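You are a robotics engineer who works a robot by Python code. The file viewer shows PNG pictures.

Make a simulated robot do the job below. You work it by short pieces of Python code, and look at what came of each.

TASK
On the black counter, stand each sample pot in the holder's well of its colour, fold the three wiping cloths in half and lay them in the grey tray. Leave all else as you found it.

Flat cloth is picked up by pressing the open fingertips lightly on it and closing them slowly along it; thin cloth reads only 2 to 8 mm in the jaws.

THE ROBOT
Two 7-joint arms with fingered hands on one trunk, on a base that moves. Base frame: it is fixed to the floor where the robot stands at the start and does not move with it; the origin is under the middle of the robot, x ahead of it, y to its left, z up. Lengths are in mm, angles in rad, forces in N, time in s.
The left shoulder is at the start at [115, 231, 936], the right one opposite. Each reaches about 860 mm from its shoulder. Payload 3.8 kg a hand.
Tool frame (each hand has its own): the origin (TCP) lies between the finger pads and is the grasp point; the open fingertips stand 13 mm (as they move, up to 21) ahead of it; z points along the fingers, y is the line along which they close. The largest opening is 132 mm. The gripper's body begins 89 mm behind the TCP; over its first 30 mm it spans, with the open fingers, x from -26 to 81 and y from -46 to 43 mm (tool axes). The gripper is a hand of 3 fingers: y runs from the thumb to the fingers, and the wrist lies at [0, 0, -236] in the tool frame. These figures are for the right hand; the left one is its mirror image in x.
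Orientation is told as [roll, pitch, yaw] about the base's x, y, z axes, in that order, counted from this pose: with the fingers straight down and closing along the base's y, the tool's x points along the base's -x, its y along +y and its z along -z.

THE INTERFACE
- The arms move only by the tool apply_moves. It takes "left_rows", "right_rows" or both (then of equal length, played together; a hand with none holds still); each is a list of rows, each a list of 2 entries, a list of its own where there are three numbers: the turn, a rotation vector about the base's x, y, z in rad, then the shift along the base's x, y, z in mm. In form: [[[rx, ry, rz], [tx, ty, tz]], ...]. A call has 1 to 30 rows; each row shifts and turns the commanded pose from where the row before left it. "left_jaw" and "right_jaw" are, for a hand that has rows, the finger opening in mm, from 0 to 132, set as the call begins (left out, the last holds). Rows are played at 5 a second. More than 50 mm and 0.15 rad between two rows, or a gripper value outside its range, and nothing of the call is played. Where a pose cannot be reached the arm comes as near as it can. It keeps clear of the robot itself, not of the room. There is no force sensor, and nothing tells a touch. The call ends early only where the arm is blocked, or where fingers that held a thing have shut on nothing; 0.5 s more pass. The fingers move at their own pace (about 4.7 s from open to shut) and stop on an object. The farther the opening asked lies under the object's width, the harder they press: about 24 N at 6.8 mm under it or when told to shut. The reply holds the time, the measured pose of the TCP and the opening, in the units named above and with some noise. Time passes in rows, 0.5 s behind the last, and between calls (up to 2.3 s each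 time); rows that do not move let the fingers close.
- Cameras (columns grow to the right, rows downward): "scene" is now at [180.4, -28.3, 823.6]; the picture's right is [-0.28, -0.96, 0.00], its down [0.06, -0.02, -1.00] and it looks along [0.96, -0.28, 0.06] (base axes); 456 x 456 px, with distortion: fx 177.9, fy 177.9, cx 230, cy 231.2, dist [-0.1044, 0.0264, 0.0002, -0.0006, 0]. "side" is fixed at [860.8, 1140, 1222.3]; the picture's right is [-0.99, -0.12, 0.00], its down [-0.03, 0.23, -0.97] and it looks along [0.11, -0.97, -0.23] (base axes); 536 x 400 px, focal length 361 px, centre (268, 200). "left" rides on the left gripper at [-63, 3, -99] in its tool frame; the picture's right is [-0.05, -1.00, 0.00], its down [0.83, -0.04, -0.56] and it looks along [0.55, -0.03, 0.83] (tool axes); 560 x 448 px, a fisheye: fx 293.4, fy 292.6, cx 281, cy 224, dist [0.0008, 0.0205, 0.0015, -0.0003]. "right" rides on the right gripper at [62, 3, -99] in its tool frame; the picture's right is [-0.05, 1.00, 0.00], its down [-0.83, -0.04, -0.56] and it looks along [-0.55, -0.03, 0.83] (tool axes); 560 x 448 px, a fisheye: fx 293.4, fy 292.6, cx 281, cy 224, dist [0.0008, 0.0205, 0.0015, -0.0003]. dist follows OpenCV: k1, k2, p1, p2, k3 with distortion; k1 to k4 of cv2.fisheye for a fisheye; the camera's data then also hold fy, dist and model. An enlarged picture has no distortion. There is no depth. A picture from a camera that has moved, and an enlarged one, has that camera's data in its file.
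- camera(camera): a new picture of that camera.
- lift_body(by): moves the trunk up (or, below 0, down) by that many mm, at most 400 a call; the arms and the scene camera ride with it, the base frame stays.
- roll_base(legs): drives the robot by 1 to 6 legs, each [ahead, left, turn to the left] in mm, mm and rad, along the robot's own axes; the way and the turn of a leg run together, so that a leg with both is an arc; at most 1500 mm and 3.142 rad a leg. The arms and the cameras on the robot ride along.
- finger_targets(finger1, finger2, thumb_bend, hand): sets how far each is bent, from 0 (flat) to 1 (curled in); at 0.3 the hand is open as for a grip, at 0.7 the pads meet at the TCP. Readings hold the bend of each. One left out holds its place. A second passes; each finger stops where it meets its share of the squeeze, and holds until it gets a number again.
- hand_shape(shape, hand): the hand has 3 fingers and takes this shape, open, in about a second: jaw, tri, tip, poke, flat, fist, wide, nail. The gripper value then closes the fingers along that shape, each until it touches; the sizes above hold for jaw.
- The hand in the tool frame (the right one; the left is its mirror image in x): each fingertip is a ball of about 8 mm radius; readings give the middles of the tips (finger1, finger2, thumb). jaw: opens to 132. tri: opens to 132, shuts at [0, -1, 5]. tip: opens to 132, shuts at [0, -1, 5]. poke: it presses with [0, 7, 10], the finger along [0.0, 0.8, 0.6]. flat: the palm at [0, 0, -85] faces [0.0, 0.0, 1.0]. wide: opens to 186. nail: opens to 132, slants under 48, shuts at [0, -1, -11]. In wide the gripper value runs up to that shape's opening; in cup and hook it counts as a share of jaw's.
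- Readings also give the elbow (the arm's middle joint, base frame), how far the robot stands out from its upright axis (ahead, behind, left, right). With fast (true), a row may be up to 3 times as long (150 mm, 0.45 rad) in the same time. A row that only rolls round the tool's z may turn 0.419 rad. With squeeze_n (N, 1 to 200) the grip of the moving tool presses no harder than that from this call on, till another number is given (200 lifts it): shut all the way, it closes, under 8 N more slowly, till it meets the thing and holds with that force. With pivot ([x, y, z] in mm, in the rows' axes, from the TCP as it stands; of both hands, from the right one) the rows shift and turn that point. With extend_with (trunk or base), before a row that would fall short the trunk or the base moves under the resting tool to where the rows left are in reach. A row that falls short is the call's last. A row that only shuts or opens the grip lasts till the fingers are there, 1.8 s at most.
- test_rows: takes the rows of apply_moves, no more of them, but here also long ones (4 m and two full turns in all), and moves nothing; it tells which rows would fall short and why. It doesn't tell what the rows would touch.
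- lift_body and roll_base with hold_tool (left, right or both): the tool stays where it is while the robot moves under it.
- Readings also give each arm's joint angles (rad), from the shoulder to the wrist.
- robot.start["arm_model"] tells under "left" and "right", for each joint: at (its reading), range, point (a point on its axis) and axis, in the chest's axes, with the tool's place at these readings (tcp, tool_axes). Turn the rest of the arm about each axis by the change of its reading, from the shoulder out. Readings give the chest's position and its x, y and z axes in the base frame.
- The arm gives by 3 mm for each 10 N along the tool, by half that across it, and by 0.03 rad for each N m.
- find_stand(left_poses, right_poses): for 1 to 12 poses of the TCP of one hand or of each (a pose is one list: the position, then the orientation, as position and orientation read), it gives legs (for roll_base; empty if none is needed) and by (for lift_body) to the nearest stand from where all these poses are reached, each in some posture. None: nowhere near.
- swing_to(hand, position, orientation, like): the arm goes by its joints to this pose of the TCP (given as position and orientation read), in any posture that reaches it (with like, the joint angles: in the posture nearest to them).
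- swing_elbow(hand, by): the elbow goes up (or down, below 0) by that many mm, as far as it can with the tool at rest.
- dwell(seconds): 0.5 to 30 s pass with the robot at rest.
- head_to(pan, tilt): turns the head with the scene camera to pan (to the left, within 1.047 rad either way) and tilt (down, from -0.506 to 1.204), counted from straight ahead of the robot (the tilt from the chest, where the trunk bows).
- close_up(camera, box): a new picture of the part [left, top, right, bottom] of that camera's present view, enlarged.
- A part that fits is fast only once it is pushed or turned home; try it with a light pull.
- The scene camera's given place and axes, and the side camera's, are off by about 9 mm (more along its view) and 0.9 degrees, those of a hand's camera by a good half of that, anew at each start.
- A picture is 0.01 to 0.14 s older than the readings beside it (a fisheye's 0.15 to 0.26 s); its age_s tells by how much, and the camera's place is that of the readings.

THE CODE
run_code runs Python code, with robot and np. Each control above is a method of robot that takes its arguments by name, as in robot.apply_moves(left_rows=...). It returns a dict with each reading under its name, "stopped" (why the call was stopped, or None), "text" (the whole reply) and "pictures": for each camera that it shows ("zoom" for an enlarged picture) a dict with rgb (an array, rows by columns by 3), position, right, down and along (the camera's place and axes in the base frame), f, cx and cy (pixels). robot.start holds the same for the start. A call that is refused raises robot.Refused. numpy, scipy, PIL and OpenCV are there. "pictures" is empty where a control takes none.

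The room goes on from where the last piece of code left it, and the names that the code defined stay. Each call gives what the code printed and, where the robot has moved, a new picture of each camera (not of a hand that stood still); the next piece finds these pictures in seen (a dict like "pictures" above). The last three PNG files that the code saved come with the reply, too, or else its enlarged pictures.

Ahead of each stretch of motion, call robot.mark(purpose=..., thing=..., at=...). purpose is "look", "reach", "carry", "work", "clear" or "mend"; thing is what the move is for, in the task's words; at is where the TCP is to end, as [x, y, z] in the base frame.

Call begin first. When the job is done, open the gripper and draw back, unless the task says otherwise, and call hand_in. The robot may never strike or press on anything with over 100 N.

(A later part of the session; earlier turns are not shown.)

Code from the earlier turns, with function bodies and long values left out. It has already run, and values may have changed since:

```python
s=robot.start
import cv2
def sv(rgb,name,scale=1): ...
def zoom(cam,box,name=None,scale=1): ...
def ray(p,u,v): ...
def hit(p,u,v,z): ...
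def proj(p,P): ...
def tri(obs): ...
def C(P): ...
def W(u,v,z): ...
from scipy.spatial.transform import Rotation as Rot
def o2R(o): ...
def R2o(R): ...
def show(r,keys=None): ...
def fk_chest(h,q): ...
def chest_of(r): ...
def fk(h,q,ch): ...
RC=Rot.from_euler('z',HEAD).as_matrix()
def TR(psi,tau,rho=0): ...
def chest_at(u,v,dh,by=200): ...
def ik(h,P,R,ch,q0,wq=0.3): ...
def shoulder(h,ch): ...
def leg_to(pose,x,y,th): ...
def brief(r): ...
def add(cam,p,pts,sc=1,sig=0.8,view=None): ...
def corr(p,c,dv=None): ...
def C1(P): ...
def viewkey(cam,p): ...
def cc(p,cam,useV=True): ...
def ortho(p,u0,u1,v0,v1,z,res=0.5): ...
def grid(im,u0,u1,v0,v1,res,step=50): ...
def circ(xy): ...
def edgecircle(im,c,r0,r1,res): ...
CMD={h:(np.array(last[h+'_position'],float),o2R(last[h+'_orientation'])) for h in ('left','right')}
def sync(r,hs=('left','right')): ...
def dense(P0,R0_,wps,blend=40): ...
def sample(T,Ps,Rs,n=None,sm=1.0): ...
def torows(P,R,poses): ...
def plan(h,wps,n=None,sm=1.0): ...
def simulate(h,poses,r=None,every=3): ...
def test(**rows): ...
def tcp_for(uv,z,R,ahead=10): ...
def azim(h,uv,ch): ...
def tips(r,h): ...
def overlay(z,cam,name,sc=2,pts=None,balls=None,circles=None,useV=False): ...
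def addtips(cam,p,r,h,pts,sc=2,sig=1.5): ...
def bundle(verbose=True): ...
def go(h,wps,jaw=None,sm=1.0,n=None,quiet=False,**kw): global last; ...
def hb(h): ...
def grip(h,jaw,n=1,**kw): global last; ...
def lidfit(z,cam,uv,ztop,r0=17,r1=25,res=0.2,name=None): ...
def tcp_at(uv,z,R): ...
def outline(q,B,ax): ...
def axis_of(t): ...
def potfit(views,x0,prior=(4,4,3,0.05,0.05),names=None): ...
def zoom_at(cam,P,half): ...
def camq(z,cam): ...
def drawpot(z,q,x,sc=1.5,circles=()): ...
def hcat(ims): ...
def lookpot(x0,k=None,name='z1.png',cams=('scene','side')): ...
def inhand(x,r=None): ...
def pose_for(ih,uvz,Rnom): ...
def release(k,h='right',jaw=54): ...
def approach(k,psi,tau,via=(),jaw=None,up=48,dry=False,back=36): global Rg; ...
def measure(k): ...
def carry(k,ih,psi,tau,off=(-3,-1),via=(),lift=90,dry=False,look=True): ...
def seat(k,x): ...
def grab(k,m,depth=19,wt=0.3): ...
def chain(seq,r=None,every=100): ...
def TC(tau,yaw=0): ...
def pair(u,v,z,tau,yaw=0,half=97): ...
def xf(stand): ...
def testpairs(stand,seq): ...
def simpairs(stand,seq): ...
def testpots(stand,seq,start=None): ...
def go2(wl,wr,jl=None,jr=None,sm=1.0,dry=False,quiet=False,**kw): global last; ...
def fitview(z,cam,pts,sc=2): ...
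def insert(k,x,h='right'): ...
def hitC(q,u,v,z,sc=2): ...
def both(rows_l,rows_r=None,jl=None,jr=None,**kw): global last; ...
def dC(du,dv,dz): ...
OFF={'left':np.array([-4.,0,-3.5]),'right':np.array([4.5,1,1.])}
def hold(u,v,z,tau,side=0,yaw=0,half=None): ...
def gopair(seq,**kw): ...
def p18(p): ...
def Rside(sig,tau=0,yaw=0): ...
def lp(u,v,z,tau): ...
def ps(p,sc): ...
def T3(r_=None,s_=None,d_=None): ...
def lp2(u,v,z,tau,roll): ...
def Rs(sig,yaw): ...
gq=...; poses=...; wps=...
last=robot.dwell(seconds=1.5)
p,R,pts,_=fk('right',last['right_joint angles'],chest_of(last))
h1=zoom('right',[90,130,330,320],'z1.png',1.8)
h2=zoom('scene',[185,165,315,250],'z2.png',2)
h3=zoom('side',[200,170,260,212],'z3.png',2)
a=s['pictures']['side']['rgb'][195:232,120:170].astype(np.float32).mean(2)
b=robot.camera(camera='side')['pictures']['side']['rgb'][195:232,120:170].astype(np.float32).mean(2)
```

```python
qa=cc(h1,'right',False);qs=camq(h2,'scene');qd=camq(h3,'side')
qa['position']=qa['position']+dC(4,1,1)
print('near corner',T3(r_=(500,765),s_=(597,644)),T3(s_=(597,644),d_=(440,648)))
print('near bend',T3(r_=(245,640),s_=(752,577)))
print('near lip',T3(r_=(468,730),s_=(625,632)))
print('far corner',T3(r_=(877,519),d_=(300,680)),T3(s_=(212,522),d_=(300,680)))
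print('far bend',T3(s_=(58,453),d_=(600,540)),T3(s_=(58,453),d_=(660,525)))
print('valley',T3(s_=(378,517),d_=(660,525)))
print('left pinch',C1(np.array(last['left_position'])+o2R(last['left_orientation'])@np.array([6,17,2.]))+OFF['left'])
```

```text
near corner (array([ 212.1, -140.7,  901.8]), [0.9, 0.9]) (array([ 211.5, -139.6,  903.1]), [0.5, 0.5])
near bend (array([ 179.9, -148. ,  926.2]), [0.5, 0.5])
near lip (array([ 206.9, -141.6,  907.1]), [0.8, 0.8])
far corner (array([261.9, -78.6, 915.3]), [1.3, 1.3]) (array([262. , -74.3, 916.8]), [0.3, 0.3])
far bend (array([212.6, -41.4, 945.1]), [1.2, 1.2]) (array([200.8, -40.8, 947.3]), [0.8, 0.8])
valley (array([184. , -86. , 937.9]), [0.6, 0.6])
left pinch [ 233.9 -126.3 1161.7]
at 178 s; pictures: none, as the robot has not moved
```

```python
sync(last,['right'])
PINL=np.array([6,17,2.]);Rl0=CMD['left'][1]
def lq(u,v,z,R): return (W(*(np.array([u,v,z])-OFF['left']))-R@PINL,R)
def Rw(yaw=0,side=0,tau=0):
    "left hand at roll -pi, turned by yaw; side>0 leans the fingers toward -v, tau>0 toward +u"
    return Rot.from_rotvec(RC@np.array([-side,-tau,0.])).as_matrix()@Rot.from_euler('z',yaw).as_matrix()@TC(0)@Rot.from_euler('z',-np.pi+0.01).as_matrix()
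Pr,Rr_=CMD['right']
wl=[(*lq(230,-128,1160,Rw(-0.25,0,0.18)),25),(*lq(187,-165,1112,Rw(-1.13,0,0.05)),25)]
wr=[(Pr+dC(-10,-70,35),Rs(1.35,0.1),25),(W(200,-370,990),Rside(0.3),40)]
def elbows(wl,wr):
    for h,w in (('left',wl),('right',wr)):
        q=np.array(last[h+'_joint angles']);ch=chest_of(last);lo=[1e9,1e9];E=0
        for p,R in sample(*dense(*CMD[h],w)):
            q,e=ik(h,p,R,ch,q);pts=fk(h,q,ch)[2];lo=[min(lo[0],pts[3][2]),min(lo[1],pts[5][2])];E=max(E,e)
        print(h,'lowest elbow, wrist',np.round(lo),'err',round(E,1),'end q',np.round(q,2))
lay=[(*lq(187,-110,1064,Rw(-1.13,0.05,0)),18),(*lq(187,-30,1020,Rw(-1.13,0.15,-0.05)),18),(*lq(187,65,930,Rw(-1.13,0.3,-0.1)),18),(*lq(187,140,868,Rw(-1.13,0.4,-0.15)),15)]
elbows(wl+lay,wr)
go2(wl+lay,wr+[(*wr[-1][:2],40)]*4,dry=True)
```

```text
left lowest elbow, wrist [1188. 1092.] err 0.0 end q [ 1.75  1.64 -1.54  2.34 -1.26  0.92 -0.01]
right lowest elbow, wrist [918. 930.] err 0.0 end q [ 1.23  1.51 -0.5   1.86  1.95 -1.69  0.55]
36 every row is in reach
left fingertips at the last pose, as now bent (base frame): [[1060.0, 84.0, 916.0], [1041.0, 68.0, 918.0], [1056.0, 74.0, 923.0]]
right fingertips at the last pose, as now bent (base frame): [[1359.0, -251.0, 989.0], [1372.0, -270.0, 981.0], [1241.0, -343.0, 986.0]]
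at 178 s; pictures: scene, side
```

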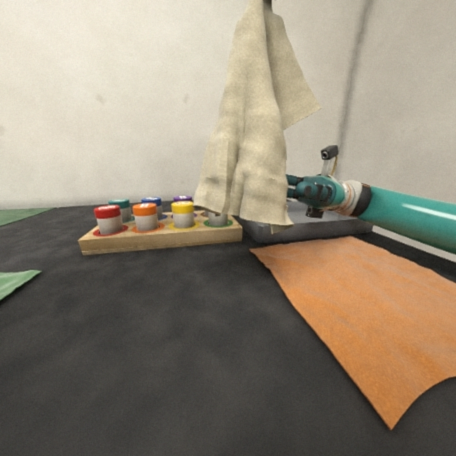

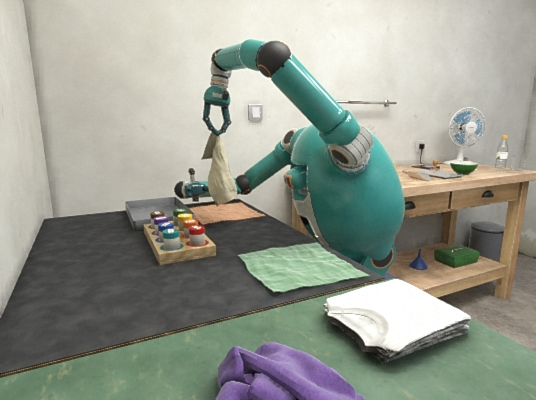

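```python
robot.mark(purpose='mend',thing='white wiping cloth',at=[float(a) for a in W(187,140,868)])
r=go2(wl,wr,jr=70,sm=1.2)
k2=zoom('scene',[140,0,456,300],'z2.png',2);k3=zoom('side',[170,130,290,230],'z3.png',2)
```

```text
t 181.7 left [ 204.  -178.8 1118.2] err [ 0.6 -0.8  0.1] [-0.003  0.    -0.001] w 7.2 q [2.519, 0.469, -1.384, 1.353, -1.051, 1.66, 0.506] elb [ 192.  118. 1312.] tips [[-12.3, 14.4, 1.6], [11.7, 22.1, 4.5], [-0.2, 11.6, -1.3]] chest [809.4, -182.9, 1116.7]
t 181.7 right [ 200.8 -370.   989.9] err [ 0.8  0.  -0.1] [0.002 0.003 0.003] w 70.3 q [1.222, 1.494, -0.482, 1.855, 1.944, -1.709, 0.552] elb [ -62. -551. 1128.] tips [[12.2, 41.9, 5.0], [-12.9, 42.5, 4.6], [0.6, -44.7, 4.3]] chest [809.4, -182.9, 1116.7]
at 182 s; pictures: scene, right, left, side, z2.png, z3.png
```

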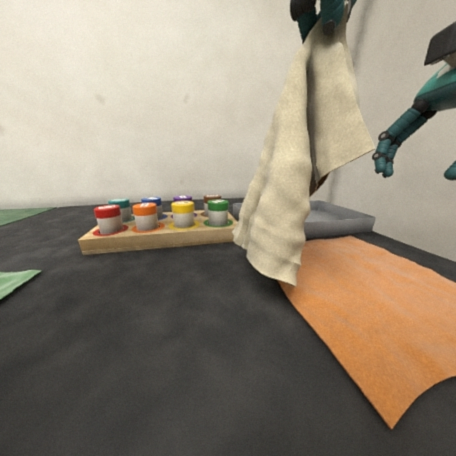

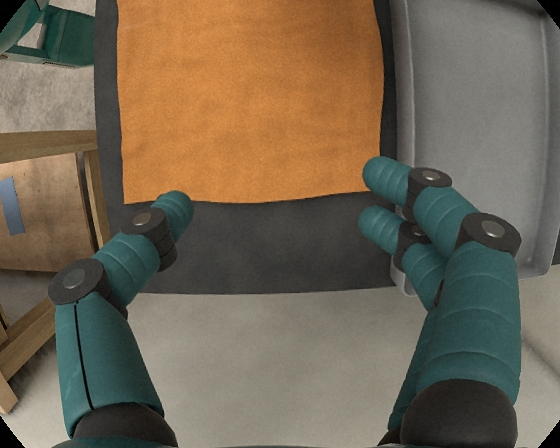

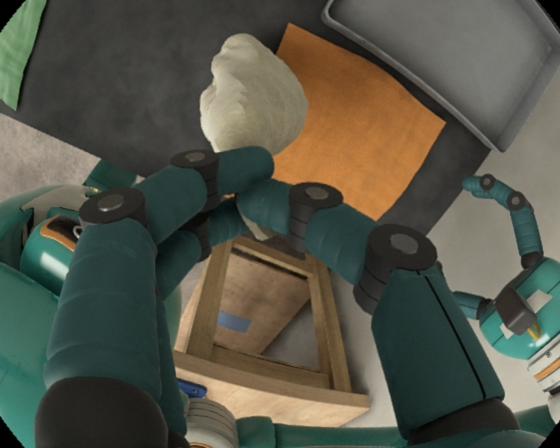

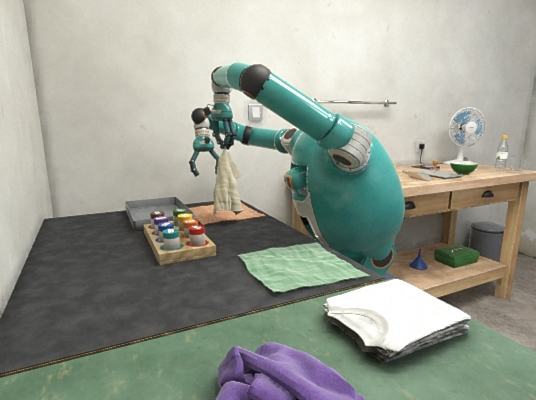

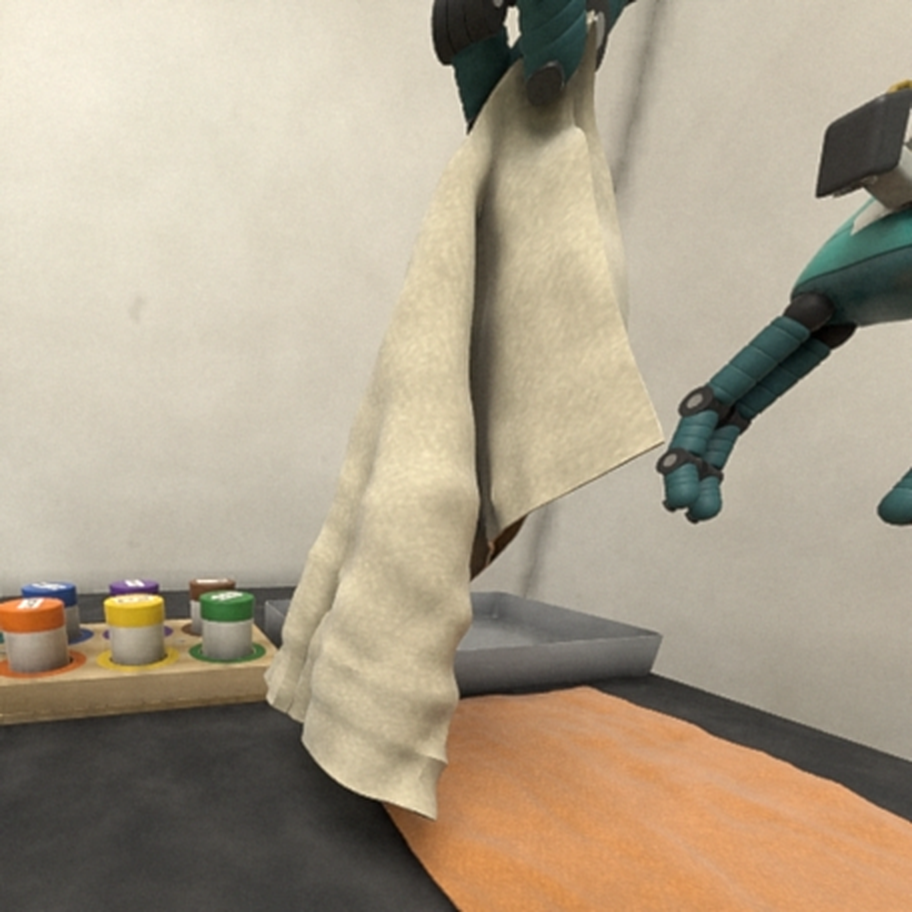

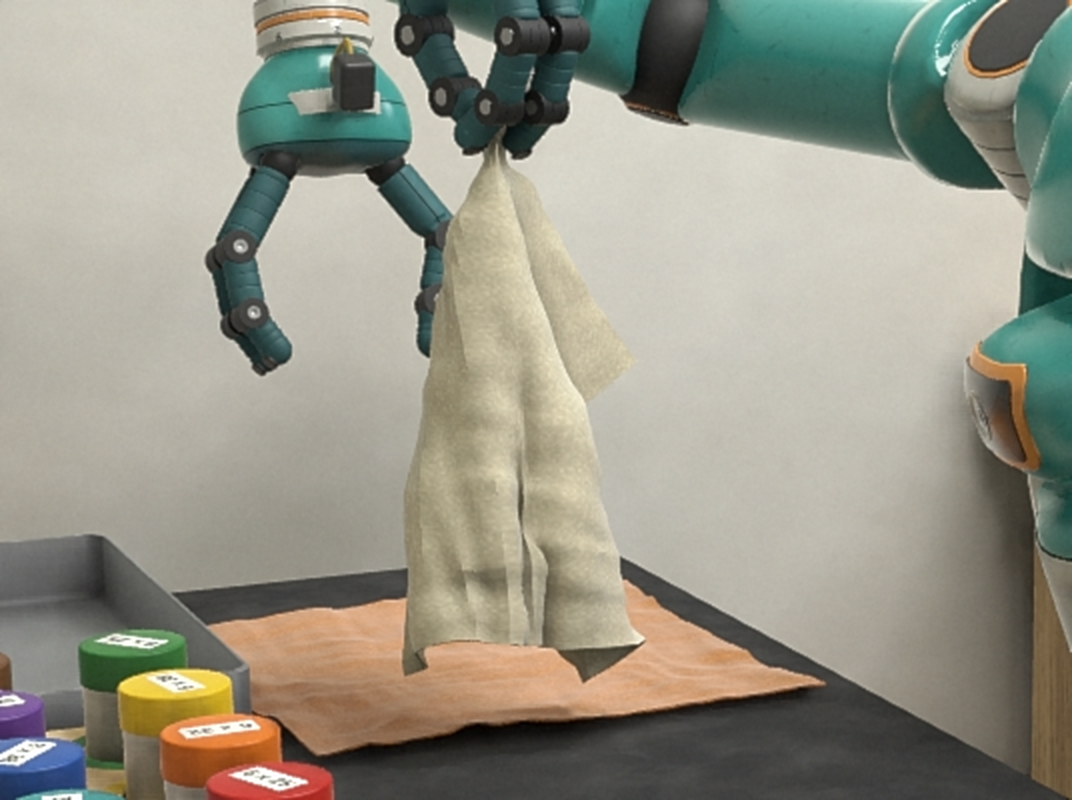

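```python
r=go('left',lay,sm=1.0)
k2=zoom('scene',[0,180,320,456],'z2.png',2);k3=zoom('side',[190,180,320,270],'z3.png',2)
```

```text
t 187.1 left [205.7 128.7 877.1] err [1.6 0.3 0.6] [ 0.004 -0.007 -0.004] w 7.2 q [1.7, 1.634, -1.482, 2.337, -1.269, 0.937, -0.003] elb [ 130.  483. 1184.] tips [[-12.3, 14.4, 1.6], [11.7, 22.1, 4.5], [0.1, 10.7, -1.8]] chest [808.9, -183.0, 1117.7]
at 187 s; pictures: scene, left, side, z2.png, z3.png
```

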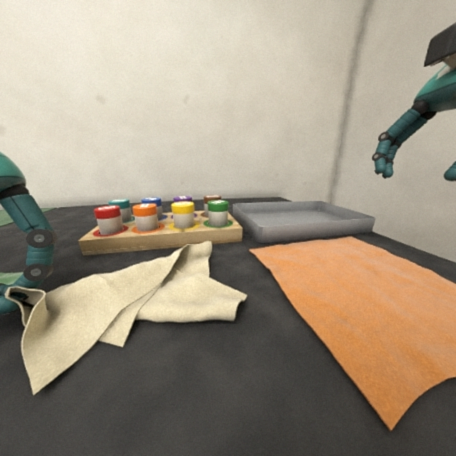

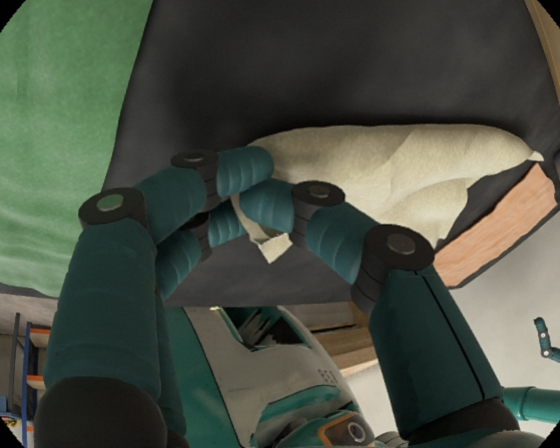

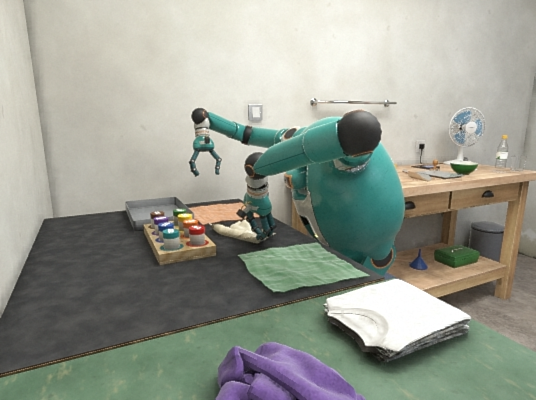

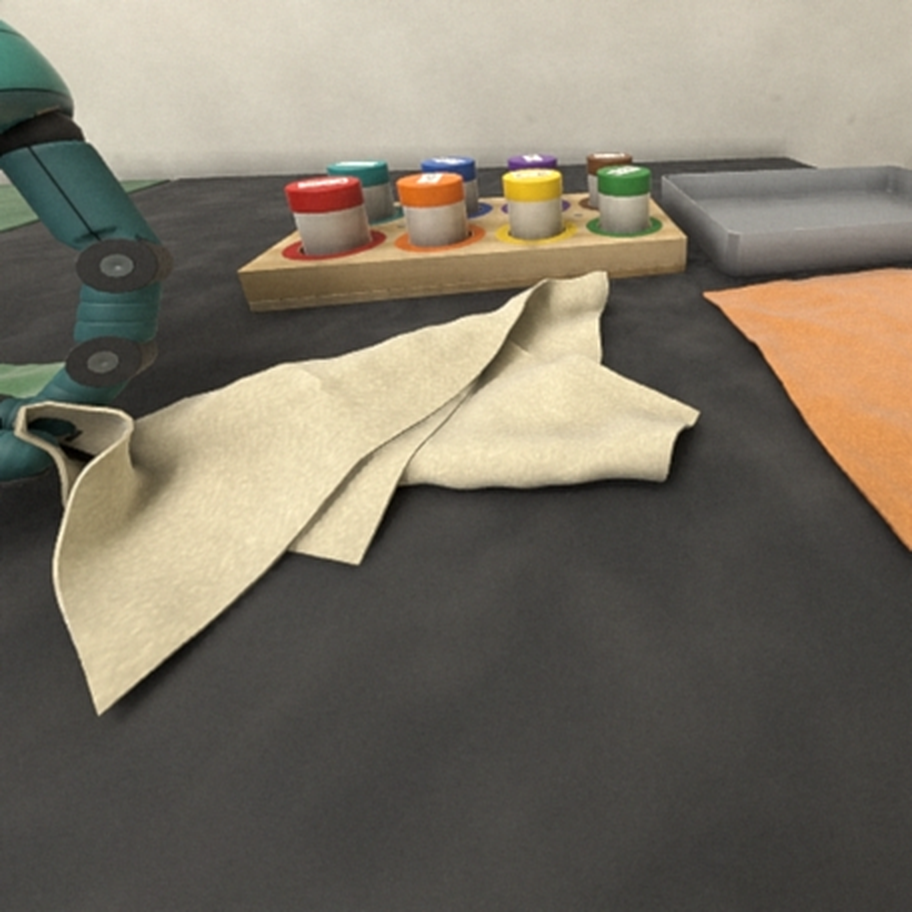

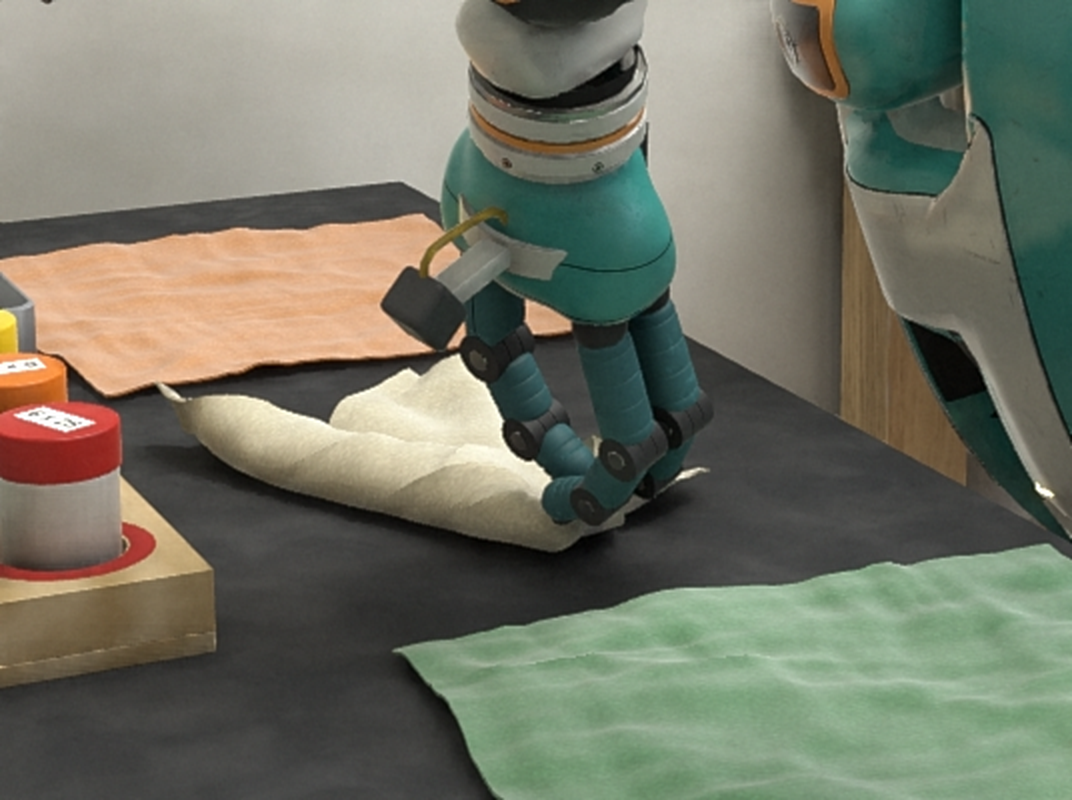

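```python
Pl,Rl_=CMD['left']
grip('left',45)
r=go('left',[(Pl+dC(5,12,40),Rl_,15),(W(205,110,985),Rw(-0.6,0.1,0),30)],jaw=90)
k2=zoom('scene',[0,200,300,456],'z2.png',2);k3=zoom('side',[190,195,300,262],'z3.png',2)
k1=zoom('left',[120,0,480,330]);q=cc(k1,'left',False);sv(grid(ortho(q,40,340,-110,220,848,0.33),40,340,-110,220,0.33),'z1.png')
```

```text
t 188.6 left [205.7 128.5 877.2] err [1.6 0.  0.7] [ 0.004 -0.007 -0.004] w 45.2 q [1.702, 1.632, -1.482, 2.337, -1.269, 0.939, -0.002] elb [ 131.  482. 1184.] tips [[-12.5, 30.1, 5.0], [12.8, 29.9, 5.6], [0.1, -31.8, 3.8]] chest [809.0, -183.0, 1117.7]
t 191.0 left [205.9 109.8 985.3] err [ 0.9 -0.2  0.3] [ 0.002 -0.004 -0.   ] w 86.3 q [2.128, 1.459, -1.41, 2.36, -1.21, 1.379, 0.93] elb [ 168.  429. 1238.] tips [[-12.6, 53.4, 5.1], [12.2, 52.7, 4.8], [-0.4, -53.5, 4.2]] chest [809.2, -182.9, 1117.1]
at 191 s; pictures: scene, left, side, z2.png, z3.png, z1.png
```

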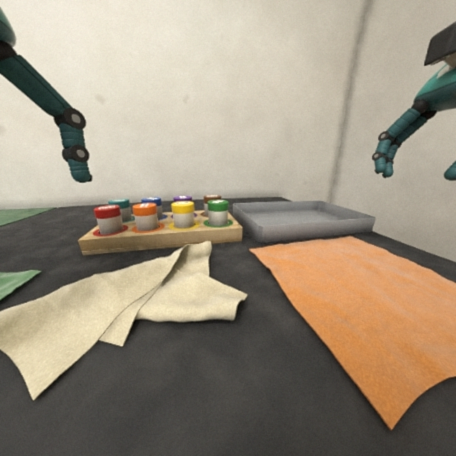

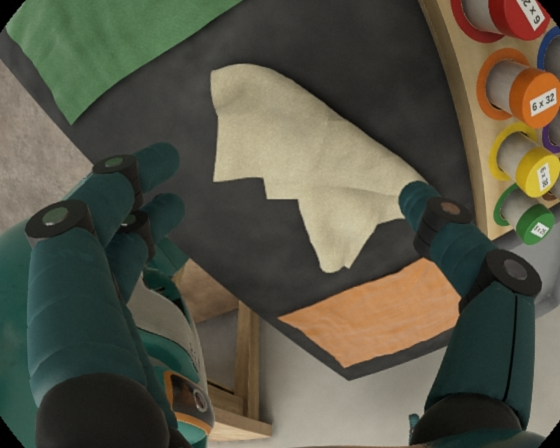

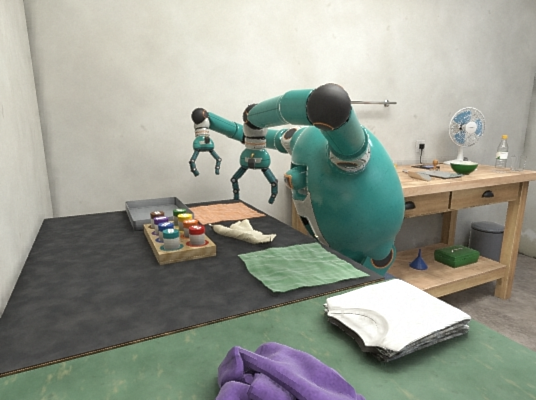

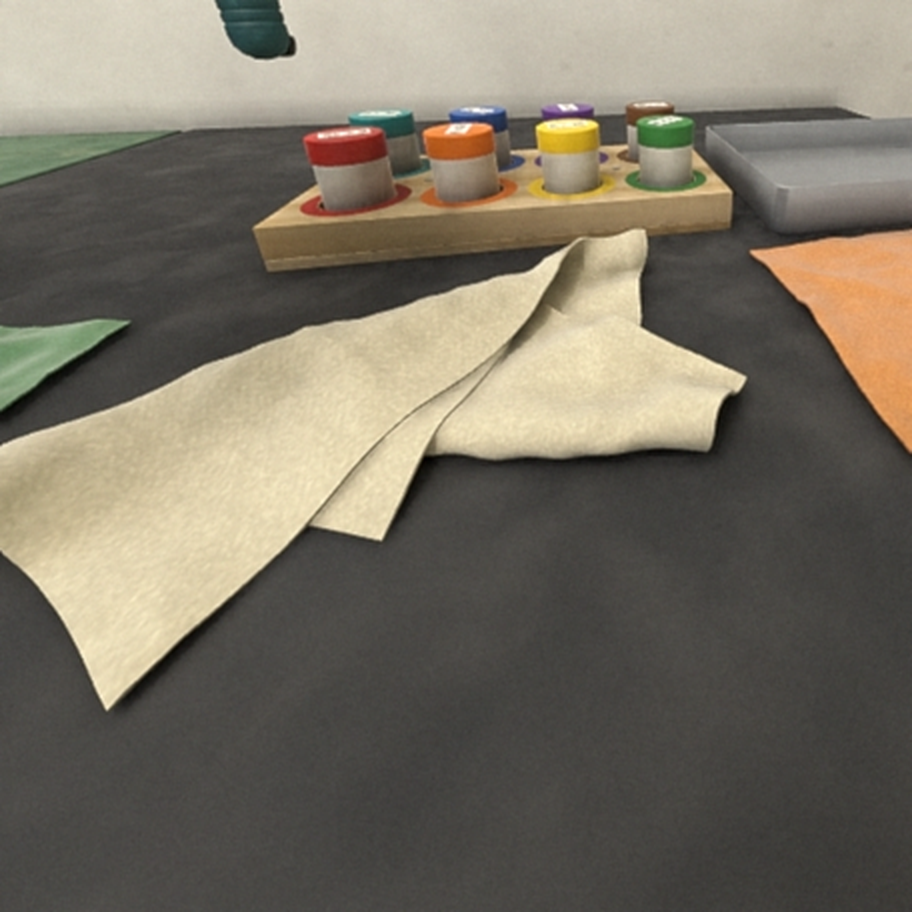

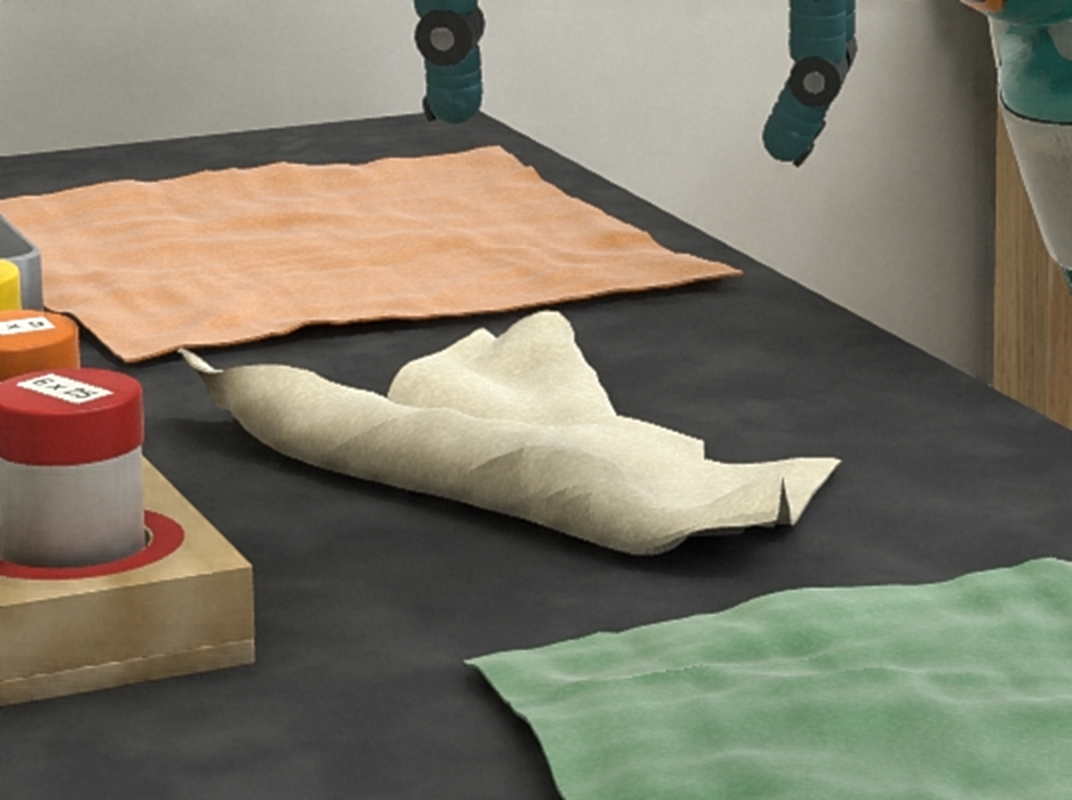

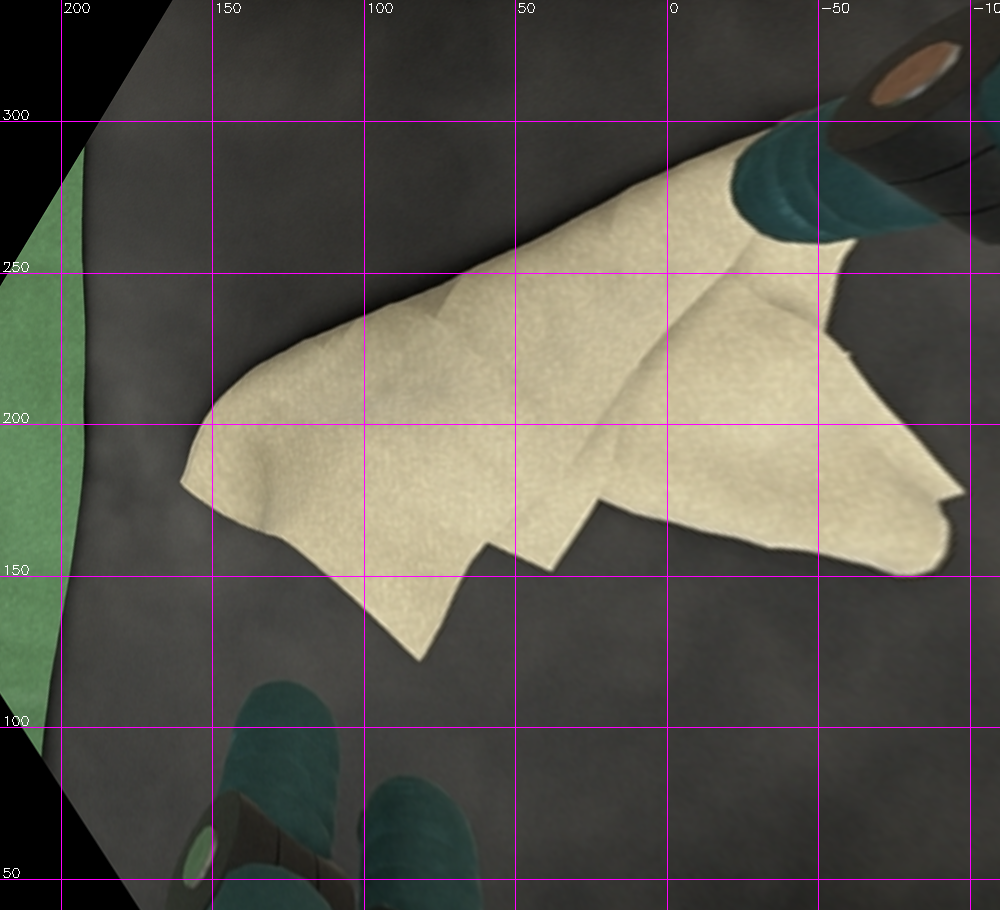

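```python
h2=zoom('scene',[150,225,260,330],'z2.png',2);h3=zoom('side',[203,212,253,247],'z3.png',2);h1=zoom('left',[330,140,470,260],'z1.png',1.6)
qs=camq(k2,'scene');qd=camq(k3,'side')
print('C',T3(s_=(645,230),d_=(180,349)))
print('curl',T3(s_=(578,238),d_=(222,371)),T3(s_=(545,258),d_=(280,364)))
print('A',T3(s_=(108,710),d_=(840,461)))
print('B',T3(s_=(382,541),d_=(703,441)))
print('D',T3(s_=(745,378),d_=(485,329)),T3(s_=(710,451),d_=(550,311)))
```

```text
C (array([294.5, -70.6, 863.2]), [0.4, 0.4])
curl (array([291.2, -30.2, 864.7]), [1.6, 1.6]) (array([273.9, -13.4, 866.2]), [5.4, 5.4])
A (array([111.2,  78.7, 840.2]), [1.5, 1.5])
B (array([140.8,  33.2, 837.7]), [1.5, 1.5])
D (array([171.2, -94.1, 847.9]), [1.0, 1.0]) (array([146.4, -74.4, 851.2]), [9.3, 9.3])
at 191 s; pictures: z2.png, z3.png, z1.png
```

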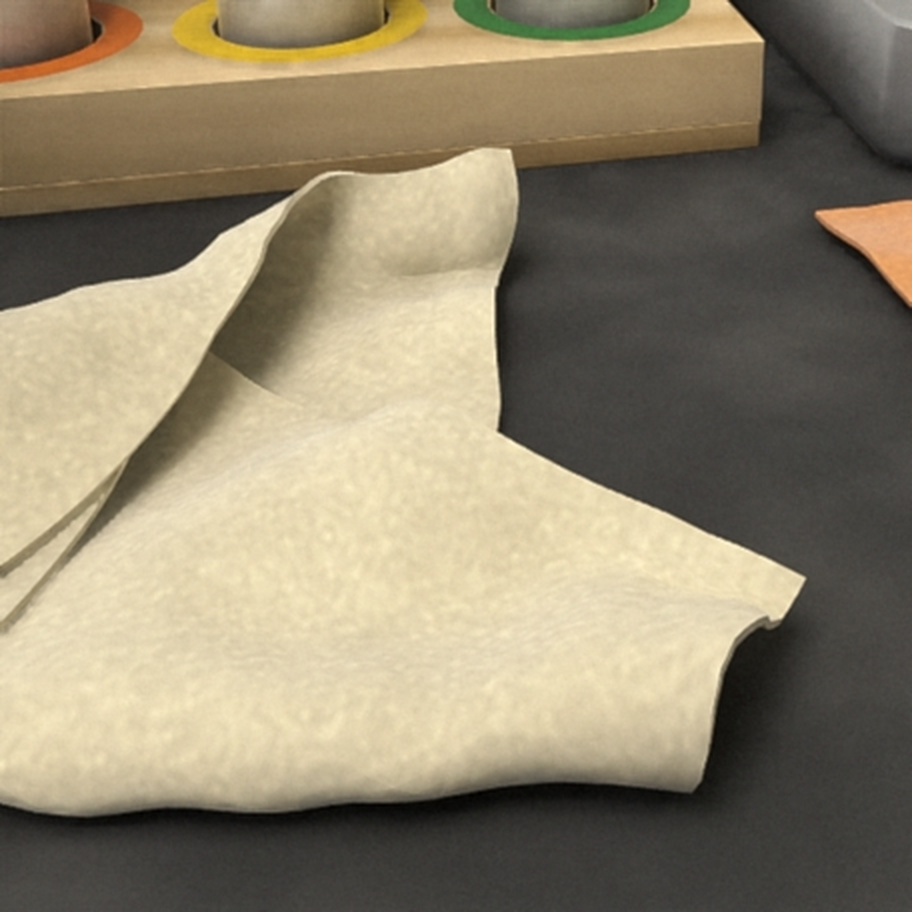

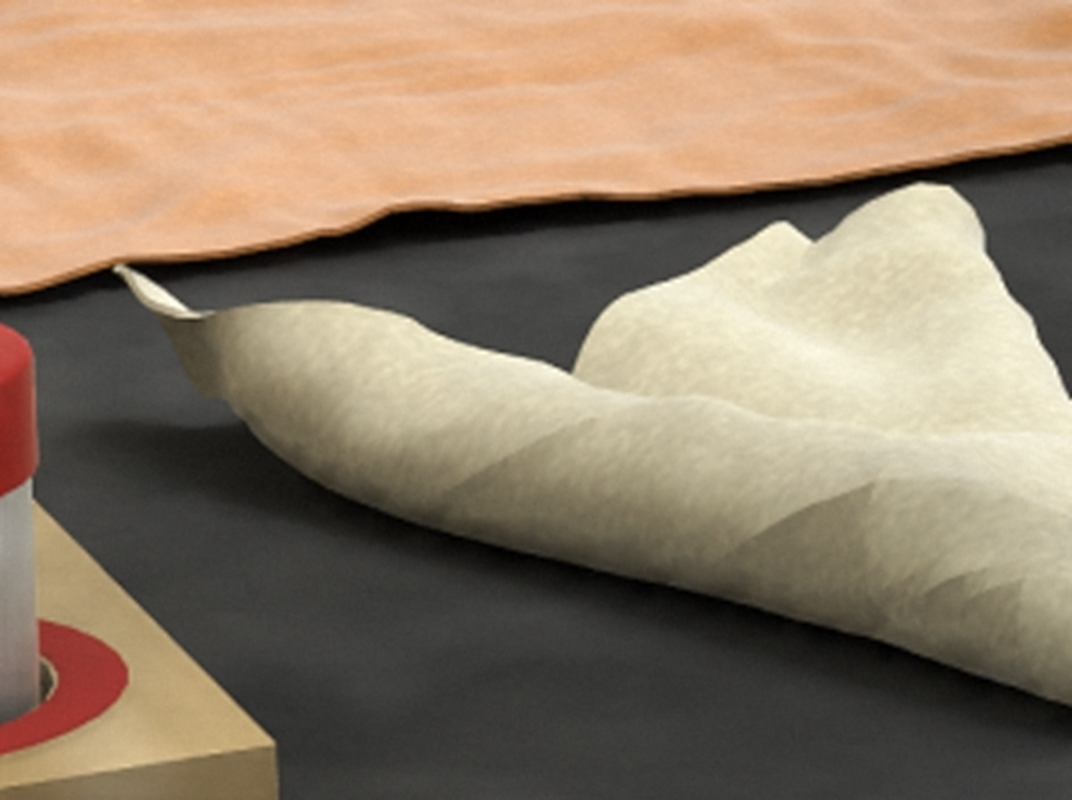

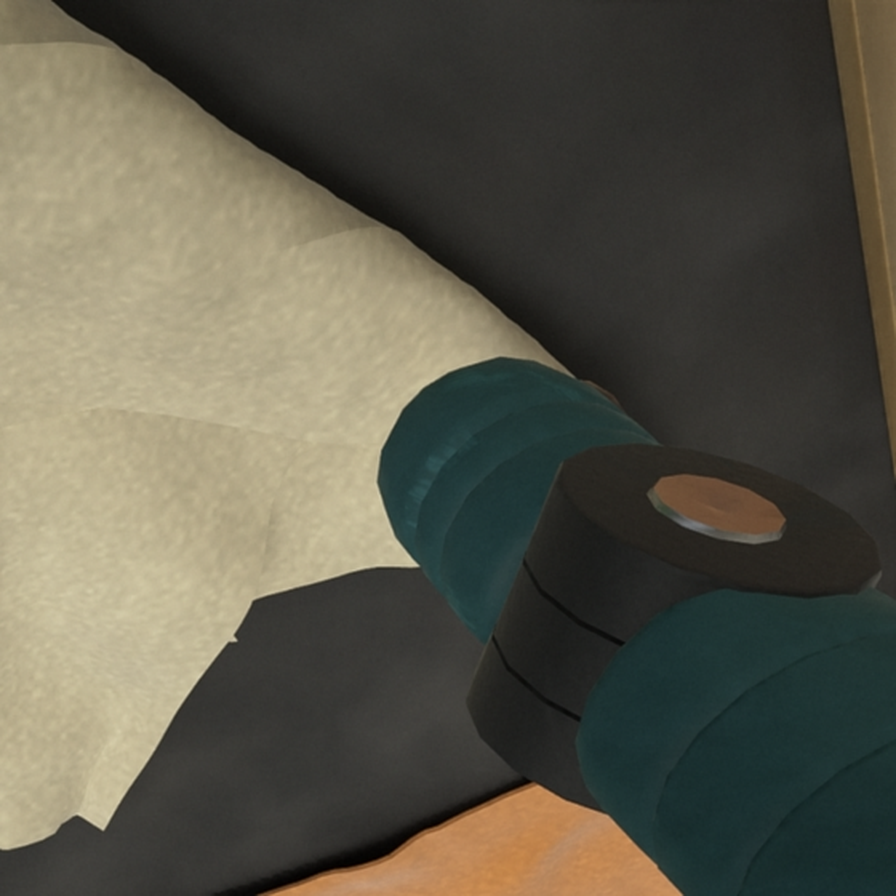

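```python
Rc=TC(0,0.12);gc=W(272.5,-48,852)
Pl,Rl_=CMD['left'];Pr,Rr_=CMD['right']
Lm=Rot.from_rotvec(RC@np.array([-0.6,0,0.])).as_matrix()@Rw(-1.9)
wl=[(W(235,150,990),Lm,40),(W(255,150,975),Rside(-1.2),40)]
wr=[(W(250,-200,960),Rside(0.12),40),(gc+[0,0,42],Rc,30)]
elbows(wl,wr)
robot.mark(purpose='mend',thing='white wiping cloth',at=[float(a) for a in gc])
r=go2(wl,wr,jl=50,jr=46)
k1=zoom('right',[130,40,440,300]);overlay(k1,'right','z1.png',1.6,balls=tips(last,'right')-[0,0,42])
k3=zoom('side',[190,195,260,247]);overlay(k3,'side','z3.png',2,balls=tips(last,'right')+dC(4.5,1,-41))
k2=zoom('scene',[140,190,270,320]);overlay(k2,'scene','z2.png',2,balls=tips(last,'right')+dC(4.5,1,-41))
```

```text
left lowest elbow, wrist [1167. 1086.] err 28.6 end q [ 2.67  2.13 -2.55  2.22 -0.48  0.74 -2.98]
right lowest elbow, wrist [1073. 1130.] err 0.0 end q [ 1.72  0.51 -1.05  1.67  1.41 -1.78  1.16]
time_s: 198.2
left_position: [1063.9, 163.8, 975.5]
left_orientation: [-0.045, -1.176, -0.935]
left_gripper_width: 49.0
left_shape: jaw
left_bend: [0.55, 0.55, 0.55]
left_fingertips: [[-12.2, 31.9, 4.4], [12.1, 33.0, 4.8], [1.0, -33.7, 4.3]]
left_joint angles: [0.356, 0.923, 0.394, 2.107, -1.124, 1.382, -2.375]
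left_elbow: [687.2, 307.0, 915.9]
right_position: [1189.2, 3.2, 895.7]
right_orientation: [-0.002, 0.002, -0.869]
right_gripper_width: 45.6
right_shape: jaw
right_bend: [0.56, 0.56, 0.56]
right_fingertips: [[12.7, 30.9, 4.8], [-11.5, 31.1, 5.1], [0.0, -31.7, 4.5]]
right_joint angles: [1.742, 0.529, -1.072, 1.672, 1.443, -1.756, 1.164]
right_elbow: [1246.9, -286.0, 1080.9]
left joints allow a turn about the tool's z of: [0.698, -6.283]
right joints allow a turn about the tool's z of: [1.92, -4.189]
trunk travel left (down, up): [-415.0, 67.0]
robot x, y, heading: [782.6, -195.9, 0.395]
stands out: [520.0, 280.0, 580.0, 320.0]
chest position: [809.5, -183.0, 1116.7]
chest axes: [[0.8595, 0.3524, -0.3703], [-0.3794, 0.9252, 0.0001], [0.3427, 0.1404, 0.9289]]
head pan, tilt: [-0.051, 0.349]
stopped in row 23 (left hand): the arm was blocked; the commanded pose is now the measured one
at 198 s; pictures: scene, right, left, side, z1.png, z3.png, z2.png
```

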